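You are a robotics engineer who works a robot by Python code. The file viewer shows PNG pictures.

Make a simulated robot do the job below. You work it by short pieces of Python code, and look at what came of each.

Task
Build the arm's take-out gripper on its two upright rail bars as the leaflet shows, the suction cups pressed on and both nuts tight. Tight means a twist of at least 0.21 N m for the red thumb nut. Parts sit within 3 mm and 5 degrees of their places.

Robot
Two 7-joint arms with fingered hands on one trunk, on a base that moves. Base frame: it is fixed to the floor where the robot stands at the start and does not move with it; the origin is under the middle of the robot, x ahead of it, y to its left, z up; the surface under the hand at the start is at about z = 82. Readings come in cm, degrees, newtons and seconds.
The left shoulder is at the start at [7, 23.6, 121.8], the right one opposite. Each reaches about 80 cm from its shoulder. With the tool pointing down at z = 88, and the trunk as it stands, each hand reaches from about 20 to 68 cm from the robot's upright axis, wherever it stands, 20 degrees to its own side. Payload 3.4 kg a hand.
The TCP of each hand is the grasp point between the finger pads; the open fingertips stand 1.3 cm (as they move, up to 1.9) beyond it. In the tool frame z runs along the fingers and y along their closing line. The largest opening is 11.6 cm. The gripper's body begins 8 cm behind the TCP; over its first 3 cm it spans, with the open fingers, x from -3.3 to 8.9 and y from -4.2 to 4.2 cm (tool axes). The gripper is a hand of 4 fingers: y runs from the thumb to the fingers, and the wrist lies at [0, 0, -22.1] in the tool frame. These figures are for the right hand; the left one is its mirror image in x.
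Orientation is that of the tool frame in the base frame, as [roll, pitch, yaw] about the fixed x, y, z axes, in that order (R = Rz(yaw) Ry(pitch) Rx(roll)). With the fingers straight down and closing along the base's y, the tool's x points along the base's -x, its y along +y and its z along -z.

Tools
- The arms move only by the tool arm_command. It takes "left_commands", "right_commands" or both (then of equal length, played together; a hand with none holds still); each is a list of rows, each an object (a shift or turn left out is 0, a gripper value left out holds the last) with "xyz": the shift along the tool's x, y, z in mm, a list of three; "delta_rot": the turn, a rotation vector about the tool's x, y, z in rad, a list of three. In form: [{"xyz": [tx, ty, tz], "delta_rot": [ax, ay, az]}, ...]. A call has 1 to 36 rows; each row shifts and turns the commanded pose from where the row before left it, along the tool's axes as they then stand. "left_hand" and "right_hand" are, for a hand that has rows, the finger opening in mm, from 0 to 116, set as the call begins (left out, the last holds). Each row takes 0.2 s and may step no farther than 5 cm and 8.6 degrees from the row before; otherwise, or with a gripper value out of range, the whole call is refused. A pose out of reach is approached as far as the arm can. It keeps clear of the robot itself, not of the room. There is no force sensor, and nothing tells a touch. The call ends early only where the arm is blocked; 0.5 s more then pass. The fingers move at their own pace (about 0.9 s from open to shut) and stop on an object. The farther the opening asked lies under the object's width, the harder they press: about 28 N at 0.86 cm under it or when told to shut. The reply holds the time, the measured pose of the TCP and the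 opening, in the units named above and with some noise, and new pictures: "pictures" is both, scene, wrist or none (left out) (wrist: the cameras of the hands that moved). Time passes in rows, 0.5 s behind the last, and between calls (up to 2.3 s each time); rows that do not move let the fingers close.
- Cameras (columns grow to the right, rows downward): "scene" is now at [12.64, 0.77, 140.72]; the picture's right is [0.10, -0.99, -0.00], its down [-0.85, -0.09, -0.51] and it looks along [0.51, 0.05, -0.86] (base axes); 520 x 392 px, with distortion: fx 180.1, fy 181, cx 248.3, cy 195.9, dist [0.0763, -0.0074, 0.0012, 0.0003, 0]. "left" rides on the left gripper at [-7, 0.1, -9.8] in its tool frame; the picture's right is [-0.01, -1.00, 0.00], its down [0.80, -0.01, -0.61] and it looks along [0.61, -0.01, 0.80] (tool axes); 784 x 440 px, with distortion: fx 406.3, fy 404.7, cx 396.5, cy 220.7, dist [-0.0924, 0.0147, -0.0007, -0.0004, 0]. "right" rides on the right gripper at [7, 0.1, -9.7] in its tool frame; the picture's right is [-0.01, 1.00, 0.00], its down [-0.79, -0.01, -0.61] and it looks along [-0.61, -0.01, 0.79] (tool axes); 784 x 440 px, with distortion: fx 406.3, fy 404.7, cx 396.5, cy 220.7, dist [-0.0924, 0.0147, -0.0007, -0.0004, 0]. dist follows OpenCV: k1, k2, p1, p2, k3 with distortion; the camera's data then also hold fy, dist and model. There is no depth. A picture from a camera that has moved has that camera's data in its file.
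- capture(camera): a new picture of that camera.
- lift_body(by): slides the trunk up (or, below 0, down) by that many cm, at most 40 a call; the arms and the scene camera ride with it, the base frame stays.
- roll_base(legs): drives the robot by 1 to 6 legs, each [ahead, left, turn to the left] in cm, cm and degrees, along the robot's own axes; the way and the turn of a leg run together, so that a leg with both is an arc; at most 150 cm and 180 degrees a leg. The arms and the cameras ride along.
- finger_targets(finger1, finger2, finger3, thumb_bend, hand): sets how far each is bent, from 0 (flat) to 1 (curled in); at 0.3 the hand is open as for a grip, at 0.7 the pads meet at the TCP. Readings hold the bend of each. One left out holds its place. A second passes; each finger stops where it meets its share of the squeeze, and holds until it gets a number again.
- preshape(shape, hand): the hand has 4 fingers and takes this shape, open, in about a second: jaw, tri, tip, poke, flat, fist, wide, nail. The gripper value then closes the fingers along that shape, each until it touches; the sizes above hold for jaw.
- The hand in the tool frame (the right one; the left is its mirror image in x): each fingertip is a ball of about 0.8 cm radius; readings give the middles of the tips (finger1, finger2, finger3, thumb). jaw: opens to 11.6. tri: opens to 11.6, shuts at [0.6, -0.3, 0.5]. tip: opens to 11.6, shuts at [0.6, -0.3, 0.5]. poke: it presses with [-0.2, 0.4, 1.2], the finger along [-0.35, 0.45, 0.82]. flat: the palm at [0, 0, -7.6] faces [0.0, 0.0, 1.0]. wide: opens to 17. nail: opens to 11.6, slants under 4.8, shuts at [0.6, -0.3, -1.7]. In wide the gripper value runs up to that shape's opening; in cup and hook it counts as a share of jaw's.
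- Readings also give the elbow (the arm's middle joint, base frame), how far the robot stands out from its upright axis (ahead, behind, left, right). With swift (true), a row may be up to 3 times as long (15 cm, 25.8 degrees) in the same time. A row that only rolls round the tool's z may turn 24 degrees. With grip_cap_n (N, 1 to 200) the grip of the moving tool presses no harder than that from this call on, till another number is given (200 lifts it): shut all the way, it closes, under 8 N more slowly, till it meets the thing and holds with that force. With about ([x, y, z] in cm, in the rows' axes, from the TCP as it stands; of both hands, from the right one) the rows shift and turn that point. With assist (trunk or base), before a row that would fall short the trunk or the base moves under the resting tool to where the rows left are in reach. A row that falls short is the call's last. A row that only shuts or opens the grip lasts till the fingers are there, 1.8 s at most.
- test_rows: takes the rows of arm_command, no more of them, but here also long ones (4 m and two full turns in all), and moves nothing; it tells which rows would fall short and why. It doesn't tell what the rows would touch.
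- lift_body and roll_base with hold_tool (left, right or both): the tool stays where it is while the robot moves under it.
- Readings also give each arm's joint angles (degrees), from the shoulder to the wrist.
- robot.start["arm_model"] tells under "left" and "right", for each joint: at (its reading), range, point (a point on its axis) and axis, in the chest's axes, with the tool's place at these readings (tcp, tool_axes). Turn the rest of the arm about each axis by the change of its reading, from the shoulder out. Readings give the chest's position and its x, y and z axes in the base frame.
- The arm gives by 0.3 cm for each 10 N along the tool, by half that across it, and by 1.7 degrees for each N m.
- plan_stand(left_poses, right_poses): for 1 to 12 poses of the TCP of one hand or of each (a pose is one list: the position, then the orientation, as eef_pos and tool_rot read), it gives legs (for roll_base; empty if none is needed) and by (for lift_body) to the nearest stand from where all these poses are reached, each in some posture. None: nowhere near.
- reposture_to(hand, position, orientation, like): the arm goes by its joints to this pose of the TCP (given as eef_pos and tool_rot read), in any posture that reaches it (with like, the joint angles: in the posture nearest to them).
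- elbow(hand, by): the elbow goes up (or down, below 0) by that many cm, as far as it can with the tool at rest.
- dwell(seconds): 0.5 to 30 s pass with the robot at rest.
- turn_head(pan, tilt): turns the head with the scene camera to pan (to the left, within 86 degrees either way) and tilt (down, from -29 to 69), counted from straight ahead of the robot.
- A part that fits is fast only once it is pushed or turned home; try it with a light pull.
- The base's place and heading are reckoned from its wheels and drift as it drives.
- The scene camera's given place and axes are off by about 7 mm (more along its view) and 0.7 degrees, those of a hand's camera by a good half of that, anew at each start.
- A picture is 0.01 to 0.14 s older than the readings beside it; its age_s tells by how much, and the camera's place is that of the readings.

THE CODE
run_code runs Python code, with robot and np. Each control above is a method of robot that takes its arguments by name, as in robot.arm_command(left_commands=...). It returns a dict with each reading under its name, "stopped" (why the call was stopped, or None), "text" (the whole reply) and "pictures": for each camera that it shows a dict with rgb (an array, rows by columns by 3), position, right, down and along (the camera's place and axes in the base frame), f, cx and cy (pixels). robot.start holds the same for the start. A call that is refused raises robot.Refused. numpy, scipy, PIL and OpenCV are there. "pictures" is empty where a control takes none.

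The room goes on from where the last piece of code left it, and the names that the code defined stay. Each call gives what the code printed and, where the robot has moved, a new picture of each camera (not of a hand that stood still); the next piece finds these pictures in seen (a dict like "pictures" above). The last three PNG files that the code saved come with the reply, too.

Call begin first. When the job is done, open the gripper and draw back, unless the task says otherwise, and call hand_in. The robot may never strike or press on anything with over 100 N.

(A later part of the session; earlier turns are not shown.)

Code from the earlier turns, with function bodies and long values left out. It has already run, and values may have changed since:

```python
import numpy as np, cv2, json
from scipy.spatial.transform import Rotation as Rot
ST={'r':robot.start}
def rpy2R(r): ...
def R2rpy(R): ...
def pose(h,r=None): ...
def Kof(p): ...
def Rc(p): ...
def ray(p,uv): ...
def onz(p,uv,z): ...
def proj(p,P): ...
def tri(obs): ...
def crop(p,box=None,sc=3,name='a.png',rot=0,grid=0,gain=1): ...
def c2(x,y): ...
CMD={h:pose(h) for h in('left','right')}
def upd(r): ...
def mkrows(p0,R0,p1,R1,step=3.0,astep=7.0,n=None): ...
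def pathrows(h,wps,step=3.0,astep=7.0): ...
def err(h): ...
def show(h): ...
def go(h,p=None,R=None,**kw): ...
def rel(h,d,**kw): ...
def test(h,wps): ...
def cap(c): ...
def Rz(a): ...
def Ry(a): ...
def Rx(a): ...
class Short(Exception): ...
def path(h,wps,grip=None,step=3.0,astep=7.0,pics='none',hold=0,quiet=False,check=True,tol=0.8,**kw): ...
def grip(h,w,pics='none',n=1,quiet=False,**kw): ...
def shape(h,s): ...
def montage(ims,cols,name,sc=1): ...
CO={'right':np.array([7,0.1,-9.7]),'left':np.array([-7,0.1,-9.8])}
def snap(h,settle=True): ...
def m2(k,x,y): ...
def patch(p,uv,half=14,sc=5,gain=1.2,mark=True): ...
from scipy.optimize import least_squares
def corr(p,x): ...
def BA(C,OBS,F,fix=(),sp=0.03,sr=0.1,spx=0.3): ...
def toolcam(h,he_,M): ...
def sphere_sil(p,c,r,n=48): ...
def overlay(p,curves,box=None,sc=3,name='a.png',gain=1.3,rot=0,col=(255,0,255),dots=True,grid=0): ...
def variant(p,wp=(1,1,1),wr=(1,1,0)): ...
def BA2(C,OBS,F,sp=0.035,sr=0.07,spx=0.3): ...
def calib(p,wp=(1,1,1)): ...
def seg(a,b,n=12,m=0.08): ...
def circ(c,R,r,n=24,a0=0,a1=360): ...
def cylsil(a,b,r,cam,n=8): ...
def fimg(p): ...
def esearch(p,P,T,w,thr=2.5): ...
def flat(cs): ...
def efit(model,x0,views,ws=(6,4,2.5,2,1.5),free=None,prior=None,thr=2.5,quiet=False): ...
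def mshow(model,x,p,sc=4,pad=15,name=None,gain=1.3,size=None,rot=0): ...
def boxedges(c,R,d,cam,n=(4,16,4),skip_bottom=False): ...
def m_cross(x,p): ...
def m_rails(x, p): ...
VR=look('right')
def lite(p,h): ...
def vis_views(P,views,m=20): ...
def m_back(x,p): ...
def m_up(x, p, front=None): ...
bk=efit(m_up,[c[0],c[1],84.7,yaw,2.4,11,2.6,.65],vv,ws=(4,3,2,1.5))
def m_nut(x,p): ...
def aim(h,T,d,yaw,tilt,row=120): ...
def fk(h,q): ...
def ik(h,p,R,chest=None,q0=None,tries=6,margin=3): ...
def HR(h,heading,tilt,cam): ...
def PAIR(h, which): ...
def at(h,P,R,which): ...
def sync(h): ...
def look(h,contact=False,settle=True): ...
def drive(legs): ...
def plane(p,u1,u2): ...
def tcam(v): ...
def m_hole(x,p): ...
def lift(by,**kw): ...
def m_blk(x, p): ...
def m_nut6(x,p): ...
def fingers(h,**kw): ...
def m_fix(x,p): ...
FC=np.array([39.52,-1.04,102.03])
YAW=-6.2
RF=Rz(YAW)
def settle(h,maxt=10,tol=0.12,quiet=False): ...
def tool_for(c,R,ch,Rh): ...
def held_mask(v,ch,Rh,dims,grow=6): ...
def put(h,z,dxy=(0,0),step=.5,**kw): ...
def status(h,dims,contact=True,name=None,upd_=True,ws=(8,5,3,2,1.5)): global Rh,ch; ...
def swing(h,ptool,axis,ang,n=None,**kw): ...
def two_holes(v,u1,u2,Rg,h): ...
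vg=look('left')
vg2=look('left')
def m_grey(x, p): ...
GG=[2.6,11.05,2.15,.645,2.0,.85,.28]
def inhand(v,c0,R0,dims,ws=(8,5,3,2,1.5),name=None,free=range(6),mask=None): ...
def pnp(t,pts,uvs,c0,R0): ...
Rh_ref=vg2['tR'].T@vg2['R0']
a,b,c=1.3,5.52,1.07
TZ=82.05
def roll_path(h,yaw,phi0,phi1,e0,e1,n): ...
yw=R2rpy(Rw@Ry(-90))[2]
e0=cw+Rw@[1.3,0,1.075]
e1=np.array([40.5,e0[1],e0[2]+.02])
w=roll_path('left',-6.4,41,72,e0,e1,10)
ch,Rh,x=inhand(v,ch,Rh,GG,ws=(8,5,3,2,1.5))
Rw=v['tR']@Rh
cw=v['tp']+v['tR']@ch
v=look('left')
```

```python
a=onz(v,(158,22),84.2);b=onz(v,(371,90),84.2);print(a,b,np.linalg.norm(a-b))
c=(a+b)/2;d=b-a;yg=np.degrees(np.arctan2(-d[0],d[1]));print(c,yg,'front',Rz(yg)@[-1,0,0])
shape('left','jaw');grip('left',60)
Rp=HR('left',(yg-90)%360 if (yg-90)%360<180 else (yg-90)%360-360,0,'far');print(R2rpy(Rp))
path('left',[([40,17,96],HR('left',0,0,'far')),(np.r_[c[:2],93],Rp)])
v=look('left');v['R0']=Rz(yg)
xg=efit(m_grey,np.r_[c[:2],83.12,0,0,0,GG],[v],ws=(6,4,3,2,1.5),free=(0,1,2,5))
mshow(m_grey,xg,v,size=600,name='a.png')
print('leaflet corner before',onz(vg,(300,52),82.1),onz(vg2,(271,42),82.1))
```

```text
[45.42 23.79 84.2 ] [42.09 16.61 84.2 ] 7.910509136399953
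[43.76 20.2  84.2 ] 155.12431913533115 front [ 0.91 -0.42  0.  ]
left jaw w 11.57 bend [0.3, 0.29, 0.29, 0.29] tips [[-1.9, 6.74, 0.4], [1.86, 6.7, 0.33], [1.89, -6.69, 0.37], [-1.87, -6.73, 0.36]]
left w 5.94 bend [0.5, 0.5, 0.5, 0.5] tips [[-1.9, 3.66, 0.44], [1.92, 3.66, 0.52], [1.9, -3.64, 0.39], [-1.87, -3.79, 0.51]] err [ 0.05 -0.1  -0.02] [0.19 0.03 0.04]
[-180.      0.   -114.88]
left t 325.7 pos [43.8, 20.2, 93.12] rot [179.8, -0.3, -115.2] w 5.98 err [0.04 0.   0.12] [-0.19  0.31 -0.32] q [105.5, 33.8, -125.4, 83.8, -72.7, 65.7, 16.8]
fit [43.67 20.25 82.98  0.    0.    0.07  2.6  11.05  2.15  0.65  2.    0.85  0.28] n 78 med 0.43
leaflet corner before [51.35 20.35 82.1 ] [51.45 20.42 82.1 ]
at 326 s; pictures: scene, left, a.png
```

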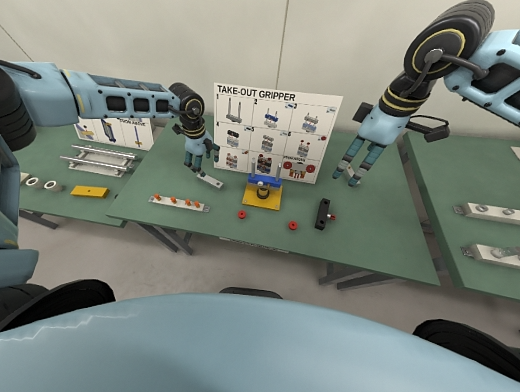

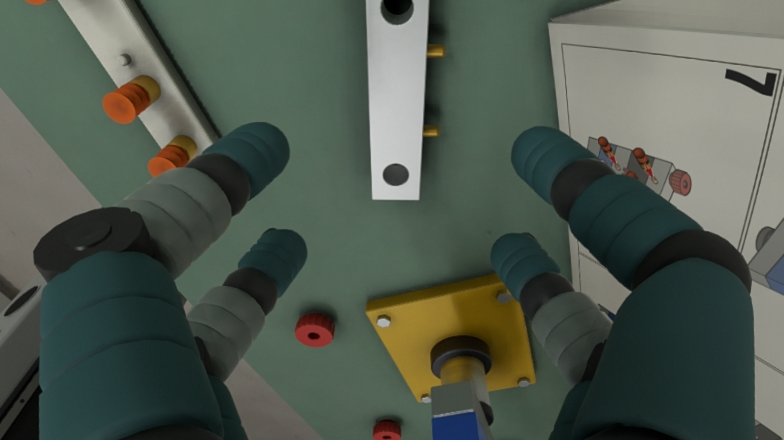

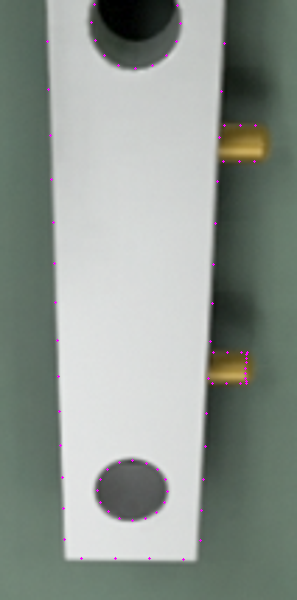

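```python
print('leaflet corner now',onz(v,(549,22),82.1))
yg=yg+xg[5];hd=yg-90;Rp=HR('left',hd,0,'far');u=Rz(hd)@[1,0,0]
P=np.r_[xg[:2],83.65]+1.6*u
go('left',P+[0,0,3.2],Rp,grip=52,step=1.5)
v=look('left');v['R0']=Rz(yg)
xg=efit(m_grey,np.r_[xg[:2],83.12,0,0,0,GG],[v],ws=(6,4,3,2,1.5),free=(0,1,2,5))
yg=yg+xg[5];hd=yg-90;Rp=HR('left',hd,0,'far');u=Rz(hd)@[1,0,0];P=np.r_[xg[:2],83.65]+1.6*u
go('left',P,Rp,step=.8,hold=1)
grip('left',0);settle('left')
v=look('left',contact=True);ch=v['tR'].T@(np.r_[xg[:2],83.12]-v['tp']);Rh=v['tR'].T@Rz(yg);print(ch)
ch,Rh,x=inhand(v,ch,Rh,GG)
rel('left',[0,0,2],step=.5)
v=look('left');ch,Rh,x=inhand(v,ch,Rh,GG,name='a.png');print(R2rpy(v['tR']@Rh))
```

```text
leaflet corner now [51.43 20.22 82.1 ]
left t 327.7 pos [44.44, 21.65, 87.06] rot [-180.0, -0.1, -114.7] w 5.16 err [ 0.1  -0.06  0.21] [-0.09  0.04  0.11] q [95.7, 33.2, -124.1, 77.5, -77.3, 61.0, 14.6]
fit [43.63 20.23 83.    0.    0.   -0.04  2.6  11.05  2.15  0.65  2.    0.85  0.28] n 95 med 0.51
left t 329.7 pos [44.38, 21.52, 83.63] rot [-180.0, -0.1, -114.7] w 5.16 err [ 0.08 -0.16 -0.02] [-0.09  0.04  0.14] q [91.3, 31.2, -124.4, 73.9, -78.2, 58.0, 14.0]
left w 2.15 bend [0.63, 0.63, 0.64, 0.63] tips [[-1.88, 1.91, 0.46], [1.92, 1.8, 0.41], [1.91, -1.7, 0.43], [-1.87, -1.7, 0.41]] err [ 0.07 -0.16 -0.05] [-0.09  0.04  0.14]
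   332.9 [ 1.91  1.8  -1.7  -1.7 ] [0.46 0.41 0.43 0.41] 2.15
   333.7 [ 1.91  1.8  -1.7  -1.7 ] [0.46 0.41 0.43 0.41] 2.15
[1.58 0.17 0.49]
fit [ 1.56  0.07  0.65  0.34  0.59 -0.97  2.6  11.05  2.15  0.65  2.    0.85  0.28] n 85 med 0.3
left t 335.6 pos [44.49, 21.48, 85.65] rot [-179.9, -0.1, -114.7] w 2.17 err [ 0.19 -0.2   0.  ] [-0.13 -0.05  0.14] q [93.9, 32.4, -123.8, 76.1, -78.0, 60.0, 14.6]
fit [ 1.56  0.08  0.66 -0.12  0.09  0.05  2.6  11.05  2.15  0.65  2.    0.85  0.28] n 80 med 0.24
[  0.68   0.2  156.08]
at 336 s; pictures: scene, left, a.png
```

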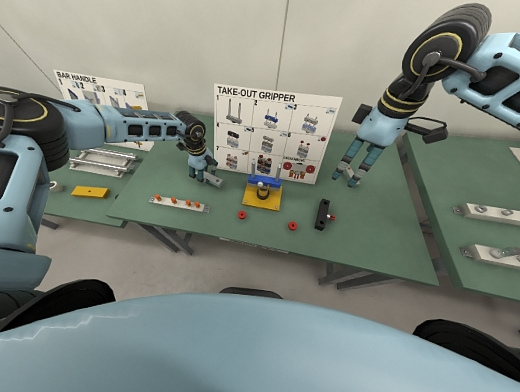

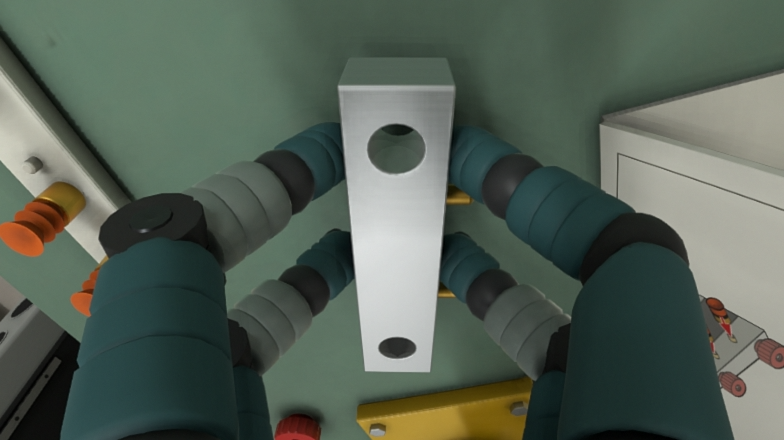

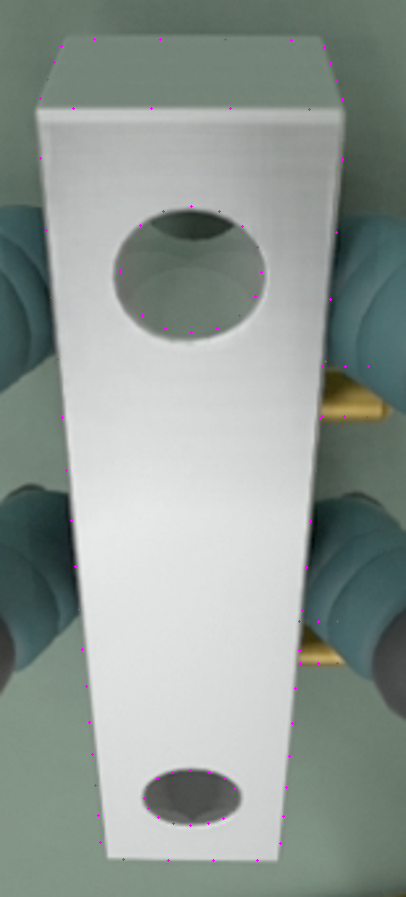

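```python
ch,Rh,x=inhand(v,ch,Rh,GG,ws=(3,2,1.5),free=(0,1,2,3,4,5,6,7,8,9))
GG=[float(a) for a in x[6:]];print(GG)
go('right',[34,-31,104],HR('right',90,0,'near'))
pT,RT=tool_for([FC[0],FC[1],106.2],RF,ch,Rh)
path('left',[([42,21,98],None),([39,16,107],HR('left',0,0,'far')),([39,6,107],HR('left',-60,0,'far')),(pT,RT)],step=2.5,astep=7)
v=status('left',GG,contact=False,ws=(4,3,2,1.5))
overlay(v,[flat(m_fix(np.r_[FC,YAW],v))[0]],box=(250,0,550,400),sc=2.5,name='a.png')
```

```text
fit [ 1.54  0.06  0.61  0.19 -0.9  -0.2   2.54 11.14  2.18  0.67  2.    0.85  0.28] n 93 med 0.2
[2.5378923879355875, 11.137727940394313, 2.1829171661425177, 0.6734176777289101, 2.0, 0.85, 0.28]
right t 337.8 pos [34.05, -31.14, 103.95] rot [-180.0, 0.4, -89.9] w 11.55 err [ 0.05 -0.14 -0.05] [0.4 0.  0.1] q [88.6, 72.1, -82.0, 112.2, -87.8, 96.0, 40.3]
left t 344.7 pos [39.22, -2.62, 106.99] rot [179.5, -0.1, 82.7] w 2.16 err [-0.04 -0.06  0.19] [-0.24 -0.13 -0.13] q [105.6, 6.7, -98.1, 74.4, -74.1, 88.1, -121.2]
fit [ 1.55  0.04  0.6  -0.69  0.01  0.28  2.54 11.14  2.18  0.67  2.    0.85  0.28] n 95 med 0.23
block rel fixture [  0.    -0.06 106.26] [-0.06 -0.63 -0.41] hand err [-0.04 -0.02  0.16] [-0.01  0.03 -0.01]
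at 345 s; pictures: scene, right, left, a.png
```

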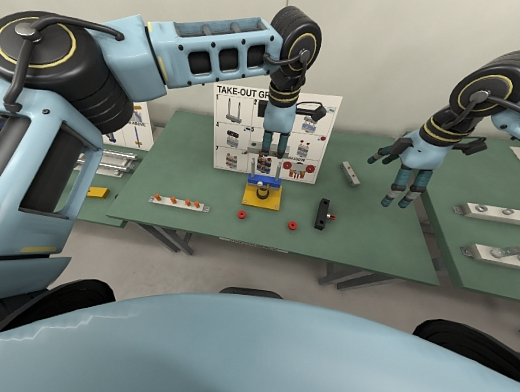

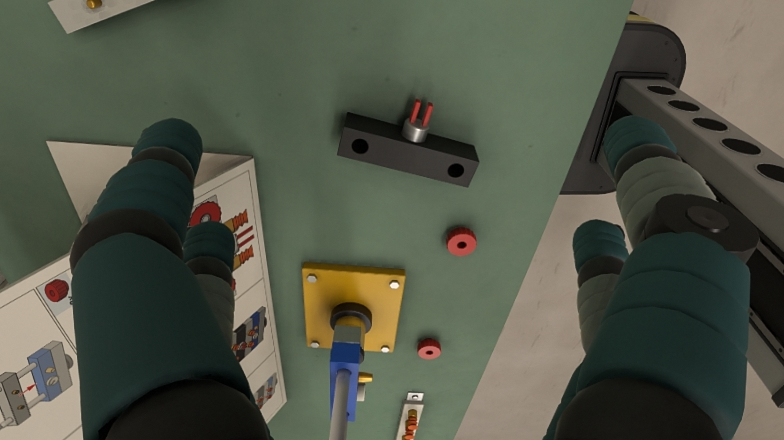

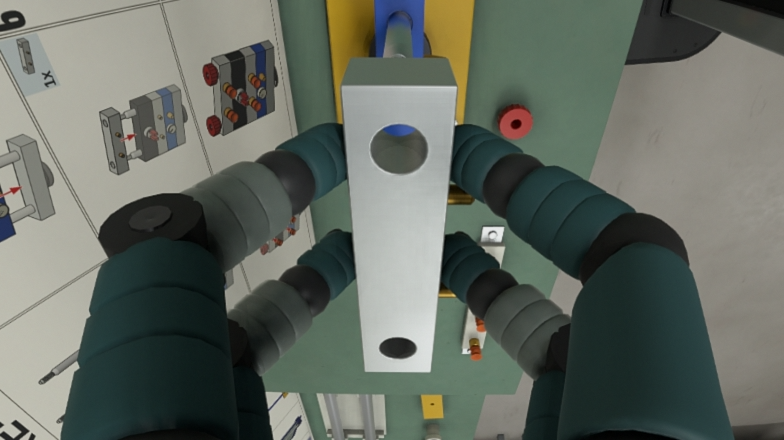

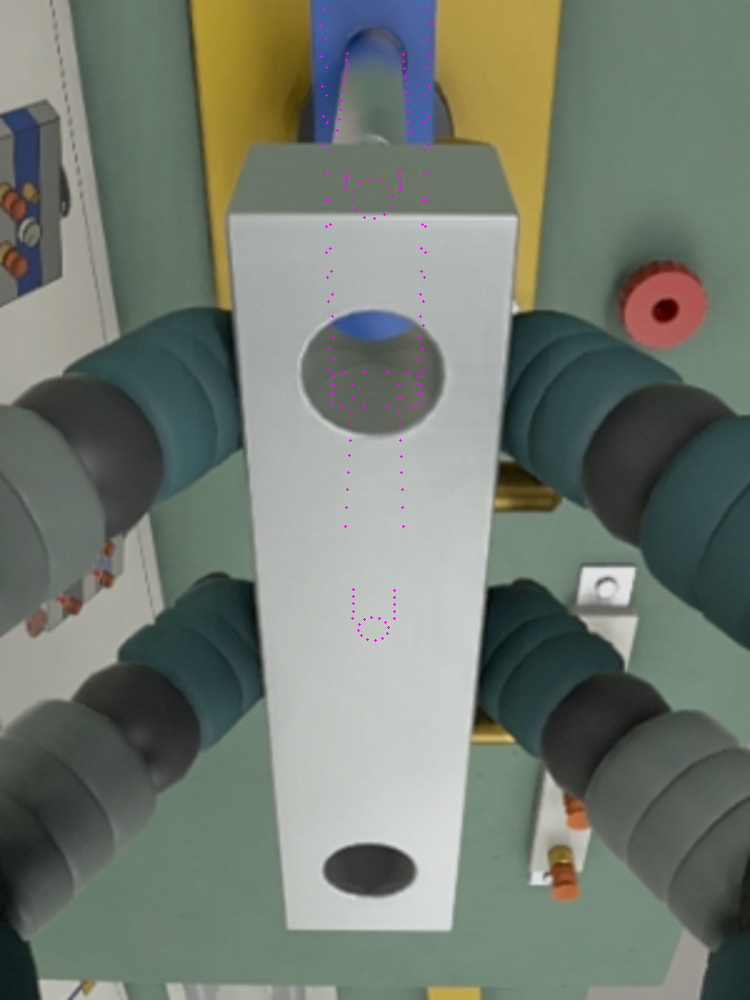

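```python
def lower(h,zs,dims,lim=.35,step=.4):
    for z in zs:
        put(h,z,step=step,quiet=True)
        v=status(h,dims,ws=(4,3,2,1.5),upd_=False)
        if np.linalg.norm(err(h)[0])>lim: print('held up');break
    return v
put('left',103.8,step=1)
v=lower('left',(102.0,100.6,99.3),GG)
```

```text
left t 346.5 pos [39.25, -2.57, 104.61] rot [-179.8, -0.2, 82.8] w 2.16 err [-0.05  0.    0.22] [-0.13 -0.14 -0.31] q [103.2, 6.7, -99.4, 74.9, -75.3, 86.2, -120.9]
fit [ 1.55  0.03  0.6  -0.02  0.16  0.11  2.54 11.14  2.18  0.67  2.    0.85  0.28] n 95 med 0.25
block rel fixture [ -0.03  -0.03 102.1 ] [-0.03 -0.18 -0.42] hand err [-0.05 -0.06  0.18] [-0.23 -0.13 -0.21]
fit [ 1.54  0.04  0.6  -0.37 -0.02 -0.07  2.54 11.14  2.18  0.67  2.    0.85  0.28] n 95 med 0.23
block rel fixture [ -0.01   0.02 100.66] [-0.19 -0.58 -0.17] hand err [0.04 0.05 0.15] [-0.23 -0.13 -0.21]
fit [ 1.54  0.03  0.59  0.08 -0.    0.05  2.54 11.14  2.18  0.67  2.    0.85  0.28] n 94 med 0.26
block rel fixture [-0.02 -0.01 99.42] [-0.26 -0.07 -0.39] hand err [-0.04  0.    0.18] [-0.24 -0.23 -0.41]
at 353 s; pictures: scene, left
```

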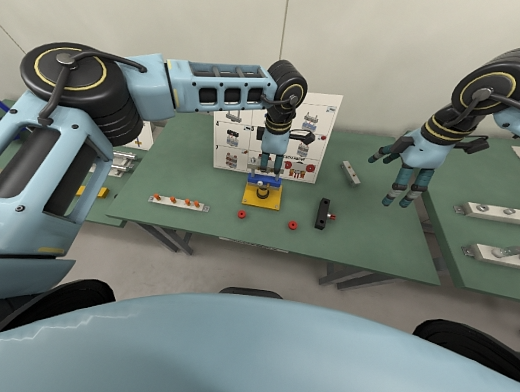

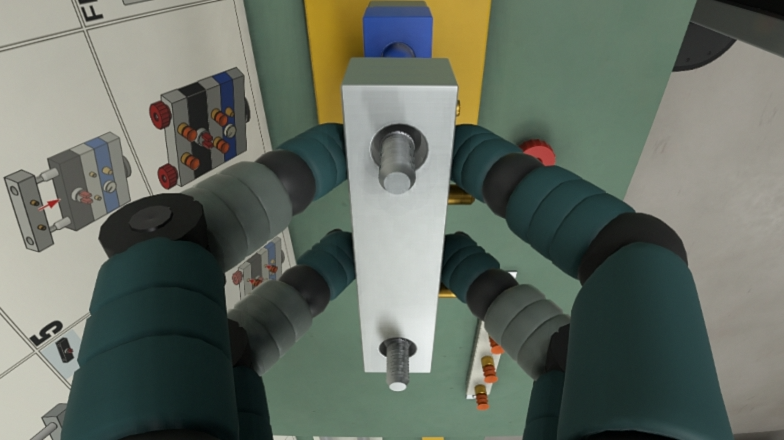

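```python
v=lower('left',(97.3,95.4,94.6,94.15),GG,step=.45)
print(ST['r']['left_fingertips'])
```

```text
fit [ 1.54  0.04  0.6  -0.08 -0.01 -0.06  2.54 11.14  2.18  0.67  2.    0.85  0.28] n 89 med 0.22
block rel fixture [-0.02 -0.03 97.32] [-0.22 -0.25 -0.15] hand err [-0.04 -0.03  0.13] [-0.12 -0.04 -0.21]
fit [ 1.53  0.04  0.6  -0.02 -0.07 -0.1   2.54 11.14  2.18  0.67  2.    0.85  0.28] n 80 med 0.31
block rel fixture [ 0.02 -0.03 95.44] [-0.3  -0.18 -0.1 ] hand err [ 0.02 -0.07  0.1 ] [-0.12 -0.04 -0.21]
fit [ 1.53  0.05  0.56 -0.17  0.06 -0.02  2.54 11.14  2.18  0.67  2.    0.85  0.28] n 87 med 0.32
block rel fixture [-0.07 -0.07 94.81] [-0.13 -0.34 -0.17] hand err [-0.1  -0.19  0.23] [-0.12 -0.04 -0.11]
fit [ 1.52  0.05  0.57 -0.32 -0.03 -0.01  2.54 11.14  2.18  0.67  2.    0.85  0.28] n 84 med 0.34
block rel fixture [ 0.04  0.04 94.39] [-0.05 -0.45 -0.  ] hand err [0.09 0.   0.25] [-0.03 -0.15 -0.01]
[[-1.85, 1.79, 0.39], [1.92, 1.8, 0.41], [1.94, -1.66, 0.39], [-1.87, -1.7, 0.41]]
at 359 s; pictures: scene, left
```

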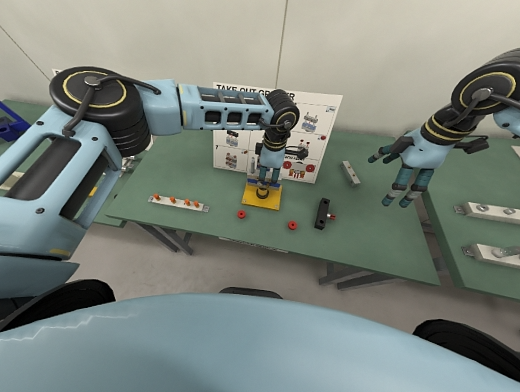

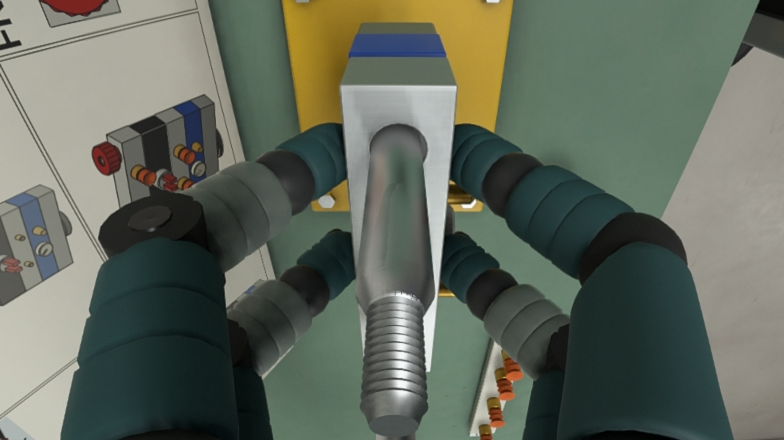

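```python
grip('left',55);settle('left',quiet=True)
rel('left',[0,0,3],step=1)
rel('left',[0,0,8],step=2)
v=look('left');v['R0']=RF
xg=efit(m_grey,np.r_[FC[:2],94.25,0,0,0,GG],[v],ws=(5,3,2,1.5),free=(0,1,2,5))
path('left',[([38,14,108],HR('left',-50,0,'far')),([38,26,104],HR('left',0,0,'far'))])
Rp=HR('right',bk[3]+90,0,'near')
go('right',[33.3,-22.6,91],Rp,grip=54)
v=look('right');v['R0']=Rz(bk[3])
KD=[2.56,11.1,2.8,.66]
xk=efit(m_blk,np.r_[33.3,-22.6,83.45,0,0,0,KD],[v],ws=(8,5,3,2,1.5),free=(0,1,2,5))
mshow(m_blk,xk,v,size=600,name='a.png',gain=1.8)
```

```text
left w 5.52 bend [0.51, 0.51, 0.51, 0.51] tips [[-1.84, 3.64, 0.45], [1.93, 3.58, 0.4], [1.91, -3.51, 0.49], [-1.85, -3.55, 0.42]] err [-0.17  0.18  0.08] [ 0.26 -0.19 -0.21]
left t 363.1 pos [39.03, -2.5, 97.81] rot [-179.8, -0.6, 82.8] w 5.53 err [-0.27  0.07  0.07] [ 0.26 -0.19 -0.31] q [97.9, 6.0, -105.2, 75.6, -78.8, 78.7, -119.9]
left t 364.4 pos [39.09, -2.5, 105.91] rot [-179.8, -0.6, 82.8] w 5.53 err [-0.21  0.07  0.17] [ 0.26 -0.19 -0.31] q [104.6, 6.6, -99.5, 74.8, -74.1, 87.0, -120.8]
fit [39.65 -1.01 94.2   0.    0.   -0.08  2.54 11.14  2.18  0.67  2.    0.85  0.28] n 83 med 0.23
left t 369.3 pos [38.03, 26.09, 104.26] rot [-179.9, 0.2, 179.8] w 5.53 err [0.03 0.09 0.26] [-0.1 -0.2 -0.2] q [113.3, 56.0, -112.3, 102.9, -78.1, 84.4, -46.7]
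right t 372.2 pos [33.29, -22.73, 90.82] rot [-180.0, 0.0, -16.2] w 5.32 err [-0.01 -0.13 -0.18] [ 0.   -0.    0.04] q [76.4, 59.1, -92.0, 112.8, -102.1, 80.1, -18.9]
fit [ 33.11 -22.42  83.43   0.     0.    -0.05   2.56  11.1    2.8    0.66] n 64 med 0.3
at 373 s; pictures: scene, right, left, a.png
```

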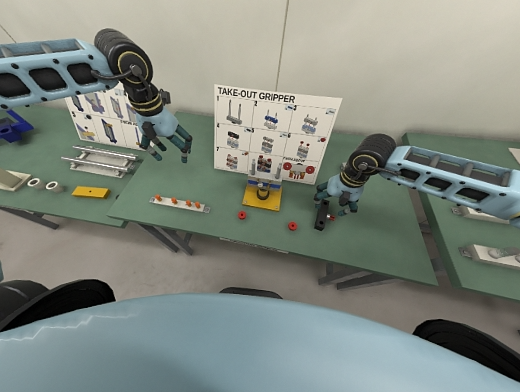

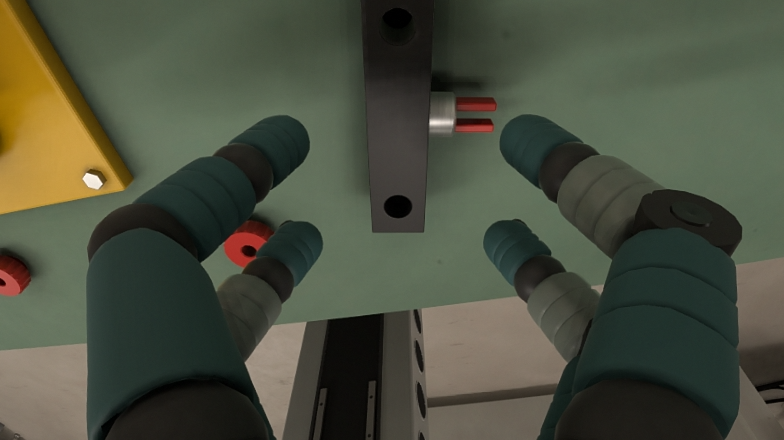

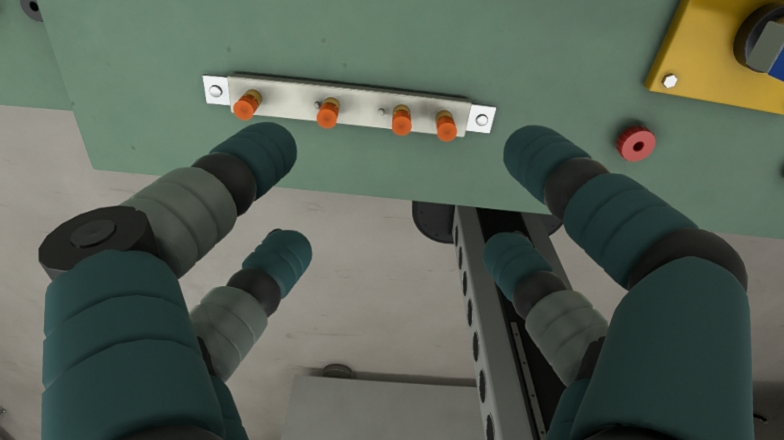

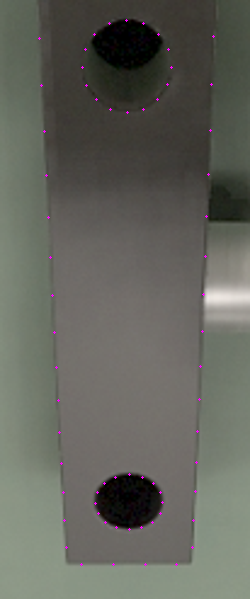

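```python
yk=bk[3]+xk[5];Rp=HR('right',yk+90,0,'near')
go('right',np.r_[xk[:2],86.5],Rp,step=1.5)
v=look('right');v['R0']=Rz(yk)
xk=efit(m_blk,np.r_[xk[:3],0,0,0,KD],[v],ws=(5,3,2,1.5),free=(0,1,2,5))
yk+=xk[5];Rp=HR('right',yk+90,0,'near')
go('right',np.r_[xk[:2],84.25],Rp,step=.8,hold=1)
grip('right',0,grip_cap_n=200);settle('right')
v=look('right',contact=True);ch=v['tR'].T@(xk[:3]-v['tp']);Rh=v['tR'].T@Rz(yk);print(ch)
ch,Rh,x=inhand(v,ch,Rh,KD)
rel('right',[0,0,2],step=.5)
v=look('right');ch,Rh,x=inhand(v,ch,Rh,KD,name='a.png');print(R2rpy(v['tR']@Rh))
```

```text
right t 373.8 pos [33.29, -22.56, 86.57] rot [-180.0, 0.1, -16.2] w 5.32 err [ 0.18 -0.14  0.07] [0.03 0.1  0.08] q [71.9, 57.0, -94.2, 109.6, -106.3, 75.2, -18.6]
fit [ 33.22 -22.47  83.46   0.     0.    -0.05   2.56  11.1    2.8    0.66] n 68 med 0.29
right t 375.4 pos [33.38, -22.76, 84.33] rot [179.9, 0.1, -16.3] w 5.32 err [ 0.16 -0.29  0.08] [-0.07  0.12  0.03] q [69.6, 55.7, -95.2, 106.9, -108.2, 72.6, -19.1]
right w 2.2 bend [0.63, 0.63, 0.64, 0.63] tips [[1.87, 1.78, 0.46], [-1.86, 1.83, 0.34], [-1.88, -1.78, 0.4], [1.92, -1.64, 0.34]] err [ 0.15 -0.28  0.03] [0.06 0.19 0.13]
   378.3 [ 1.78  1.83 -1.78 -1.64] [0.46 0.34 0.4  0.34] 2.19
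   379.1 [ 1.78  1.83 -1.78 -1.64] [0.46 0.34 0.4  0.34] 2.19
[-0.01 -0.19  0.81]
fit [ 0.06 -0.09  0.62  0.96  0.58 -1.26  2.56 11.1   2.8   0.66] n 51 med 0.37
right t 380.9 pos [33.27, -22.53, 86.29] rot [-180.0, 0.1, -16.1] w 2.24 err [ 0.05 -0.06  0.04] [0.03 0.1  0.23] q [71.3, 56.7, -93.9, 109.0, -106.6, 75.1, -18.8]
fit [-0.03  0.03  0.71 -0.2  -0.34  1.82  2.56 11.1   2.8   0.66] n 70 med 0.26
[-0.3  -0.75 73.15]
at 381 s; pictures: scene, right, a.png
```

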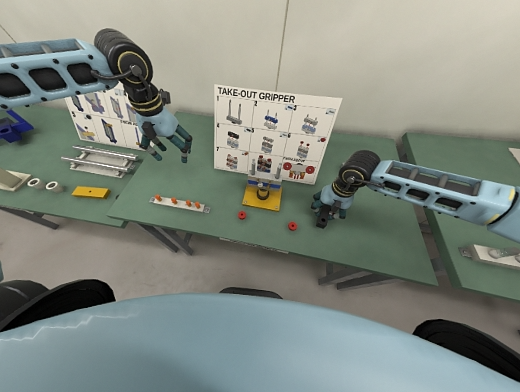

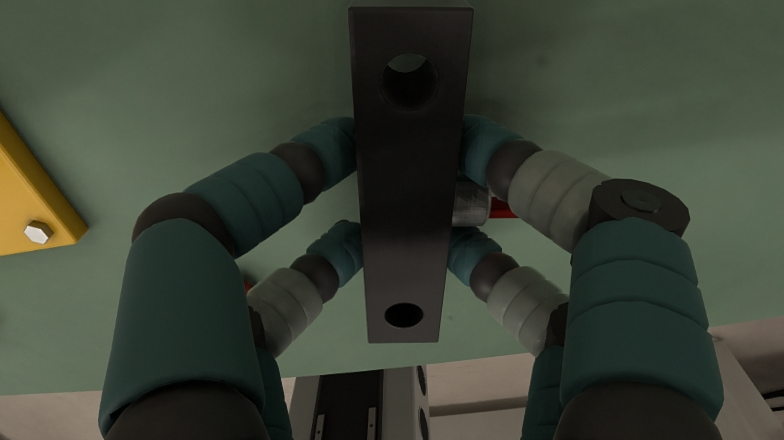

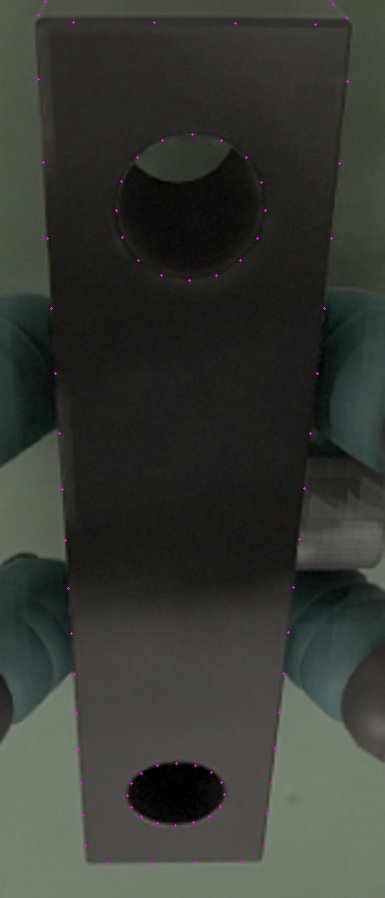

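```python
pT,RT=tool_for([FC[0],FC[1],106.3],RF,ch,Rh)
path('right',[([33,-22,98],None),([36,-16,107],HR('right',110,0,'near')),(pT,RT)],step=2.5,astep=7)
v=status('right',KD,contact=False,ws=(4,3,2,1.5))
v=status('right',KD,contact=False,ws=(3,2,1.5))
put('right',104.1,step=1)
v=status('right',KD,contact=False,ws=(3,2,1.5))
v=lower('right',(102.3,100.9,99.6),KD)
```

```text
right t 386.1 pos [39.55, -1.11, 107.13] rot [179.5, 0.3, -95.3] w 2.23 err [-0.01 -0.04  0.12] [-0.07 -0.27  0.15] q [93.9, 14.7, -83.2, 80.3, -87.2, 98.1, 71.7]
fit [-0.01  0.02  0.69  0.02  0.13 -0.09  2.56 11.1   2.8   0.66] n 73 med 0.19
block rel fixture [ -0.03   0.02 106.45] [-0.06 -0.3   0.23] hand err [-0.01 -0.03  0.14] [ 0.12 -0.24  0.13]
fit [-0.01  0.02  0.69 -0.04  0.    0.    2.56 11.1   2.8   0.66] n 73 med 0.18
block rel fixture [ -0.03   0.01 106.45] [-0.06 -0.26  0.22] hand err [-0.   -0.06  0.11] [ 0.11 -0.2   0.11]
right t 388.8 pos [39.66, -1.18, 104.92] rot [179.5, 0.5, -95.3] w 2.23 err [ 0.11 -0.12  0.13] [-0.   -0.25  0.24] q [91.8, 15.2, -84.5, 81.2, -88.8, 95.8, 71.7]
fit [-0.01 -0.01  0.68 -0.52 -0.09 -0.15  2.56 11.1   2.8   0.66] n 74 med 0.15
block rel fixture [  0.06  -0.06 104.19] [0.07 0.24 0.37] hand err [ 0.12 -0.13  0.1 ] [ 0.   -0.2   0.21]
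fit [-0.01 -0.01  0.68 -0.13 -0.01 -0.01  2.56 11.1   2.8   0.66] n 74 med 0.17
block rel fixture [ -0.1   -0.2  102.38] [-0.12  0.4  -0.08] hand err [-0.18 -0.22  0.04] [-0.16  0.29 -0.1 ]
fit [-0.01  0.    0.68 -0.49  0.01 -0.06  2.56 11.1   2.8   0.66] n 73 med 0.16
block rel fixture [  0.03  -0.08 100.91] [-0.16  0.76 -0.03] hand err [ 0.11 -0.15 -0.01] [-0.16  0.29 -0.1 ]
fit [-0.02 -0.01  0.72 -0.12 -0.38 -0.05  2.56 11.1   2.8   0.66] n 72 med 0.32
block rel fixture [-0.06  0.02 99.56] [ 0.25  0.42 -0.07] hand err [ 0.03 -0.02 -0.03] [-0.16  0.29 -0.1 ]
at 395 s; pictures: scene, right
```

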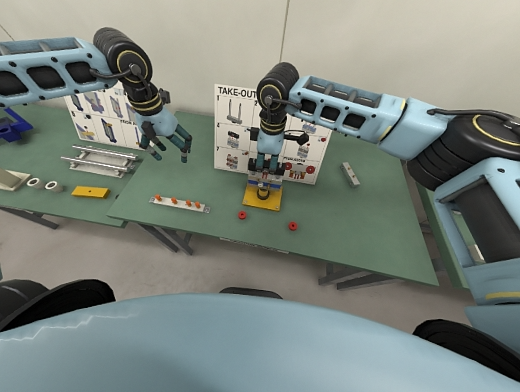

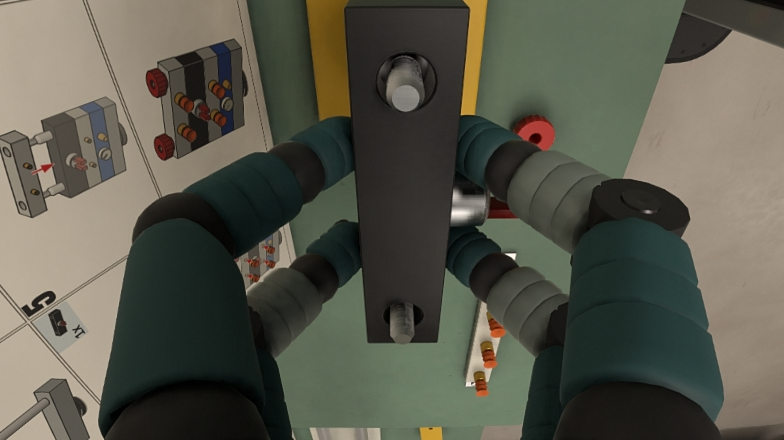

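```python
v=lower('right',(97.8,97.0,96.6),KD,step=.4)
grip('right',56);settle('right',quiet=True)
rel('right',[0,0,3],step=1);rel('right',[0,0,6],step=2)
v=look('right');v['R0']=RF
xk=efit(m_blk,np.r_[FC[:2],96.7,0,0,0,KD],[v],ws=(5,3,2,1.5),free=(0,1,2,5))
a=onz(VR,(298.5,85),85.4);b=onz(VR,(291.5,126),85.4);print(a,b,np.linalg.norm(a-b))
c=(a+b)/2;d=b-a;ang=np.degrees(np.arctan2(d[1],d[0]));print(c,ang)
path('right',[([40,-22,106],None),([c[0]-1,c[1],94],HR('right',ang,0,'near'))])
v=look('right');v['R0']=Rz(ang-90)@Ry(90)
xg=efit(m_grey,np.r_[c[:2],83.3,0,0,0,GG],[v],ws=(8,5,3,2,1.5),free=(0,1,2,5))
mshow(m_grey,xg,v,size=600,name='a.png',gain=1.5)
```

```text
fit [-0.02 -0.01  0.72 -0.37 -0.2  -0.07  2.56 11.1   2.8   0.66] n 69 med 0.27
block rel fixture [ 0.03 -0.02 97.74] [ 0.04  0.65 -0.05] hand err [-0.01 -0.06 -0.07] [-0.16  0.29 -0.1 ]
fit [-0.01 -0.02  0.71  0.18 -0.16 -0.09  2.56 11.1   2.8   0.66] n 65 med 0.28
block rel fixture [-0.03 -0.09 97.02] [-0.06  0.14  0.02] hand err [ 0.07 -0.17 -0.02] [-0.16  0.29 -0.1 ]
fit [-0.02 -0.05  0.69  1.39  0.07 -0.08  2.56 11.1   2.8   0.66] n 64 med 0.28
block rel fixture [ 0.05  0.04 96.89] [-0.21 -1.25 -0.05] hand err [0.08 0.   0.23] [-0.17  0.19 -0.1 ]
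right w 5.58 bend [0.51, 0.51, 0.51, 0.5] tips [[1.91, 3.61, 0.32], [-1.89, 3.5, 0.44], [-1.86, -3.65, 0.5], [1.86, -3.59, 0.44]] err [ 0.15 -0.13  0.13] [-0.16  0.29 -0.1 ]
right t 403.0 pos [39.6, -1.08, 100.24] rot [179.5, 0.2, -95.8] w 5.59 err [ 0.09 -0.03 -0.04] [-0.16  0.29 -0.1 ] q [87.7, 15.5, -87.3, 81.7, -92.1, 91.4, 72.2]
right t 404.2 pos [39.6, -1.0, 106.43] rot [179.5, 0.2, -95.8] w 5.59 err [0.09 0.05 0.15] [-0.16  0.29 -0.1 ] q [93.0, 14.7, -83.5, 80.6, -87.8, 97.4, 72.2]
fit [39.54 -1.15 97.01  0.    0.    0.09  2.56 11.1   2.8   0.66] n 55 med 0.21
[ 50.12 -35.39  85.4 ] [ 53.98 -34.52  85.4 ] 3.959830519070891
[ 52.05 -34.95  85.4 ] 12.735972281883145
right t 409.6 pos [50.94, -35.0, 93.98] rot [179.7, 0.1, -167.4] w 5.59 err [-0.11 -0.05 -0.02] [ 0.31 -0.03 -0.14] q [83.0, 38.7, -89.6, 50.1, -91.3, 83.2, 89.1]
fit [ 52.27 -35.27  83.24   0.     0.     1.02   2.54  11.14   2.18   0.67   2.     0.85   0.28] n 80 med 0.15
at 410 s; pictures: scene, right, a.png
```

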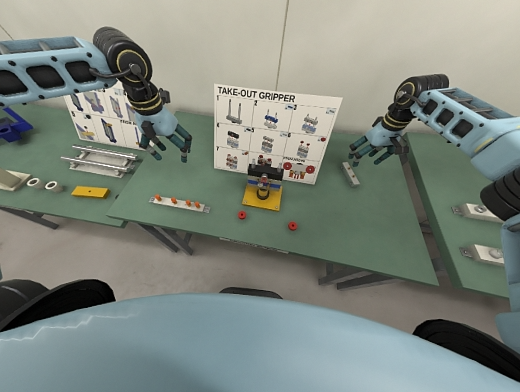

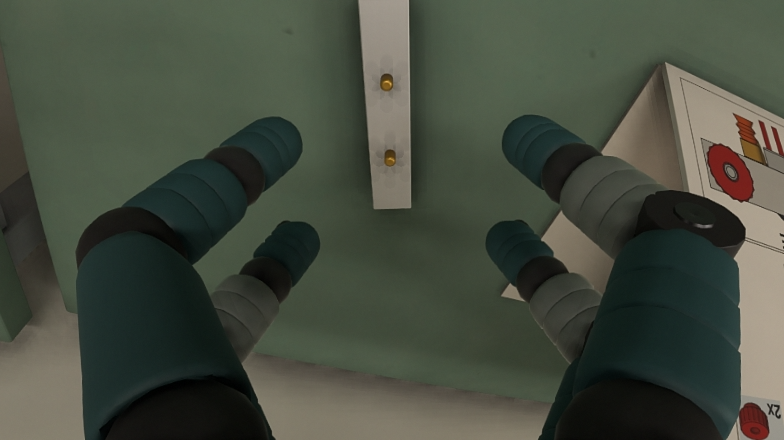

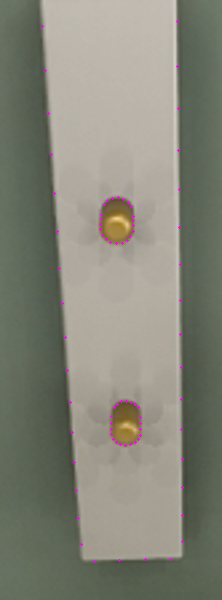

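```python
ang=ang+xg[5];Rp=HR('right',ang,0,'near');u=Rz(ang)@[0,1,0];c=xg[:3].copy()
r=grip('right',60);settle('right',quiet=True);tips=np.array(ST['r']['right_fingertips']);print(tips)
pt=np.array([0,tips[2:,1].mean(),tips[2:,2].mean()]);print(pt,Rp@[0,1,0],u)
piv=np.r_[c[:2],TZ]+1.08*u
def ball(phi,s0=2.05,extra=0):
    f=np.radians(phi);s=s0-0.8*f*.8;x,z=-2.96,s
    return piv+u*(x*np.cos(f)+z*np.sin(f)+extra)+np.array([0,0,-x*np.sin(f)+z*np.cos(f)])
path('right',[(ball(0,extra=-.8)+[0,0,3]-Rp@pt,Rp),(ball(0,extra=-.8)-Rp@pt,Rp)],step=1.2)
va=look('right')
path('right',[(ball(0,extra=0)-Rp@pt,Rp)]+[(ball(f,extra=f/30*.25)-Rp@pt,Rp) for f in range(5,31,5)],step=.3)
vb=look('right')
montage([crop(x_,(240,0,560,340),2,None,gain=1.5) for x_ in(va,vb)],2,'a.png')
```

```text
right w 5.93 bend [0.5, 0.49, 0.5, 0.48] tips [[1.91, 3.73, 0.41], [-1.84, 3.82, 0.4], [-1.91, -3.75, 0.43], [1.93, -3.74, 0.4]] err [-0.07 -0.03 -0.02] [ 0.27 -0.13 -0.11]
[[ 1.91  3.73  0.41]
 [-1.84  3.82  0.4 ]
 [-1.94 -3.72  0.39]
 [ 1.93 -3.74  0.4 ]]
[ 0.   -3.73  0.4 ] [-0.24  0.97  0.  ] [-0.24  0.97  0.  ]
right t 415.5 pos [52.11, -34.22, 84.42] rot [180.0, -0.3, -166.4] w 5.95 err [ 0.09  0.03 -0.07] [-0.07  0.29 -0.16] q [73.6, 23.9, -89.5, 24.8, -90.8, 73.9, 77.7]
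right t 418.2 pos [51.36, -31.79, 85.36] rot [180.0, -0.3, -166.4] w 5.97 err [-0.11  0.22 -0.05] [-0.07  0.29 -0.16] q [74.7, 29.5, -90.6, 39.5, -92.3, 74.6, 87.1]
at 419 s; pictures: scene, right, a.png
```

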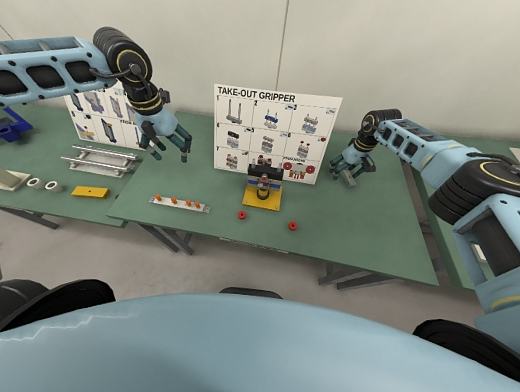

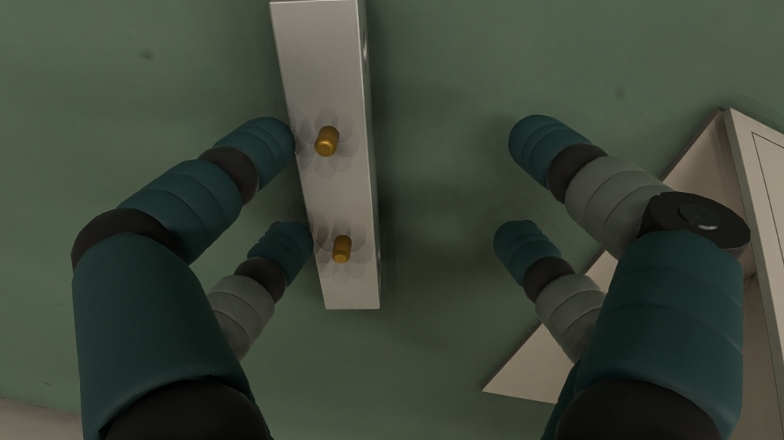

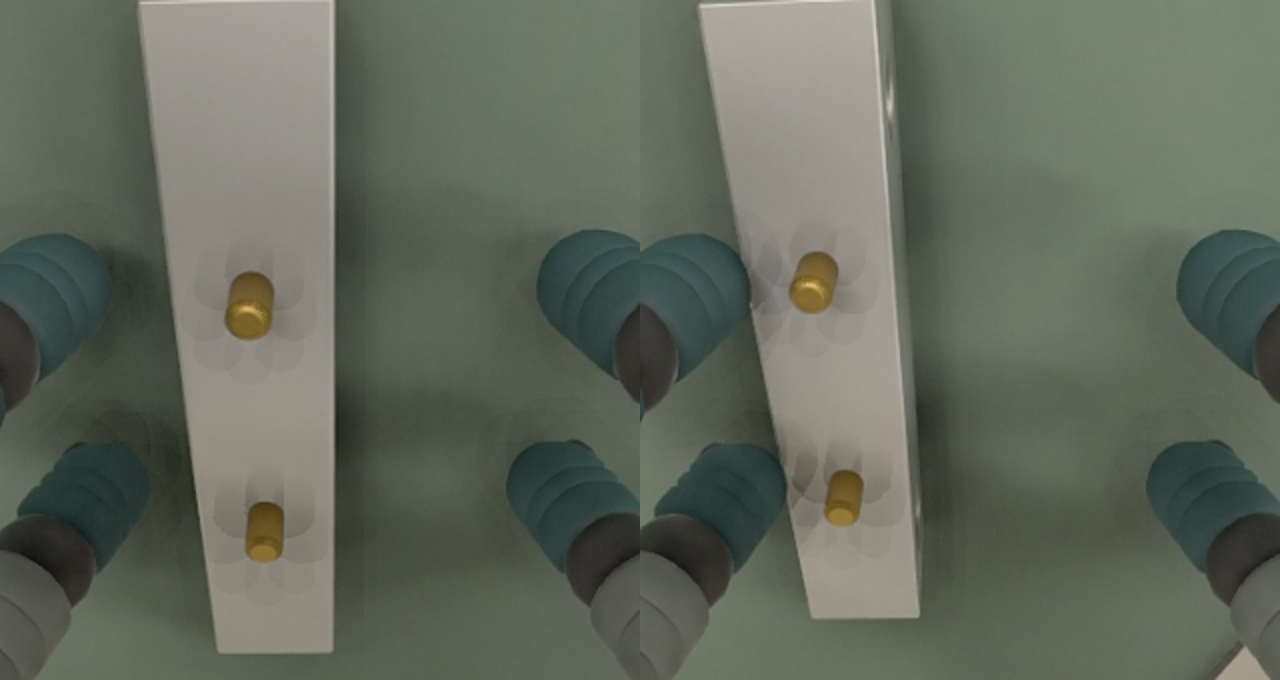

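```python
go('right',CMD['right'][0]-u*1.0+[0,0,.3],step=.5)
v=look('right');v['R0']=Rz(ang-90)@Ry(90)
c0=onz(v,(0,0),0) # placeholder
vb['R0']=v['R0']
a=onz(vb,(327,144),85.45);b=onz(vb,(342,255),85.45);c=(a+b)/2;print(c,np.linalg.norm(a-b))
xg=efit(m_grey,np.r_[c[:2],83.3,0,0,0,GG],[v],ws=(8,5,3,2,1.5),free=(0,1,2,5))
mshow(m_grey,xg,v,size=500,name='b.png',gain=1.5)
ang=ang+xg[5];Rp=HR('right',ang,0,'near');u=Rz(ang)@[0,1,0];l=Rz(ang)@[1,0,0];c=xg[:3].copy()
tips=np.array(ST['r']['right_fingertips']);pt=np.array([0,tips[:2,1].mean(),tips[:2,2].mean()])
piv=np.r_[c[:2],c[2]-1.27]+1.08*u-1.7*l;print(piv)
def ball2(phi,delta,a0=.4):
    f=np.radians(phi);x,z=-(a0+.8*f),2.56+.8-delta
    return piv+u*(x*np.cos(f)+z*np.sin(f))+np.array([0,0,-x*np.sin(f)+z*np.cos(f)])
rel('right',[0,0,3],step=1.5)
path('right',[(ball2(0,-2.2)-Rp@pt,Rp),(ball2(0,-.5)-Rp@pt,Rp)],step=1.2)
path('right',[(ball2(0,.22)-Rp@pt,Rp)],step=.25)
va=look('right',contact=True)
path('right',[(ball2(f,.22)-Rp@pt,Rp) for f in range(4,25,4)],step=.3)
vb=look('right',contact=True)
montage([crop(x_,(340,0,660,340),2,None,gain=1.5) for x_ in(va,vb)],2,'a.png')
```

```text
right t 419.8 pos [51.61, -32.99, 85.79] rot [180.0, -0.3, -166.4] w 5.97 err [-0.07 -0.04  0.07] [-0.05  0.24 -0.13] q [74.9, 28.8, -90.2, 36.3, -91.9, 74.9, 84.5]
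[ 51.65 -33.86  85.45] 3.930078886868107
fit [ 51.89 -34.02  83.26   0.     0.     0.72   2.54  11.14   2.18   0.67   2.     0.85   0.28] n 80 med 0.24
[ 49.97 -33.4   81.99]
right t 421.3 pos [51.48, -32.74, 88.72] rot [-179.9, -0.3, -166.4] w 5.97 err [-0.18  0.21 -0.01] [-0.14  0.18 -0.1 ] q [77.8, 32.5, -90.2, 43.3, -92.3, 77.9, 87.7]
right t 422.9 pos [51.07, -37.54, 86.33] rot [-180.0, 0.2, -165.4] w 5.97 err [ 0.05 -0.09  0.08] [ 0.05 -0.19  0.12] q [74.9, 33.6, -89.4, 36.5, -91.3, 75.0, 78.6]
right t 424.3 pos [51.06, -37.37, 85.92] rot [179.6, 0.2, -165.4] w 5.97 err [0.04 0.08 0.39] [ 0.44 -0.09  0.13] q [74.3, 32.0, -89.0, 33.2, -90.7, 74.6, 76.8]
right t 426.4 pos [50.78, -36.23, 85.71] rot [179.8, 0.3, -165.4] w 5.97 err [0.02 0.24 0.15] [ 0.27 -0.24  0.13] q [74.3, 33.6, -89.5, 38.3, -91.5, 74.3, 80.5]
at 427 s; pictures: scene, right, b.png, a.png
```

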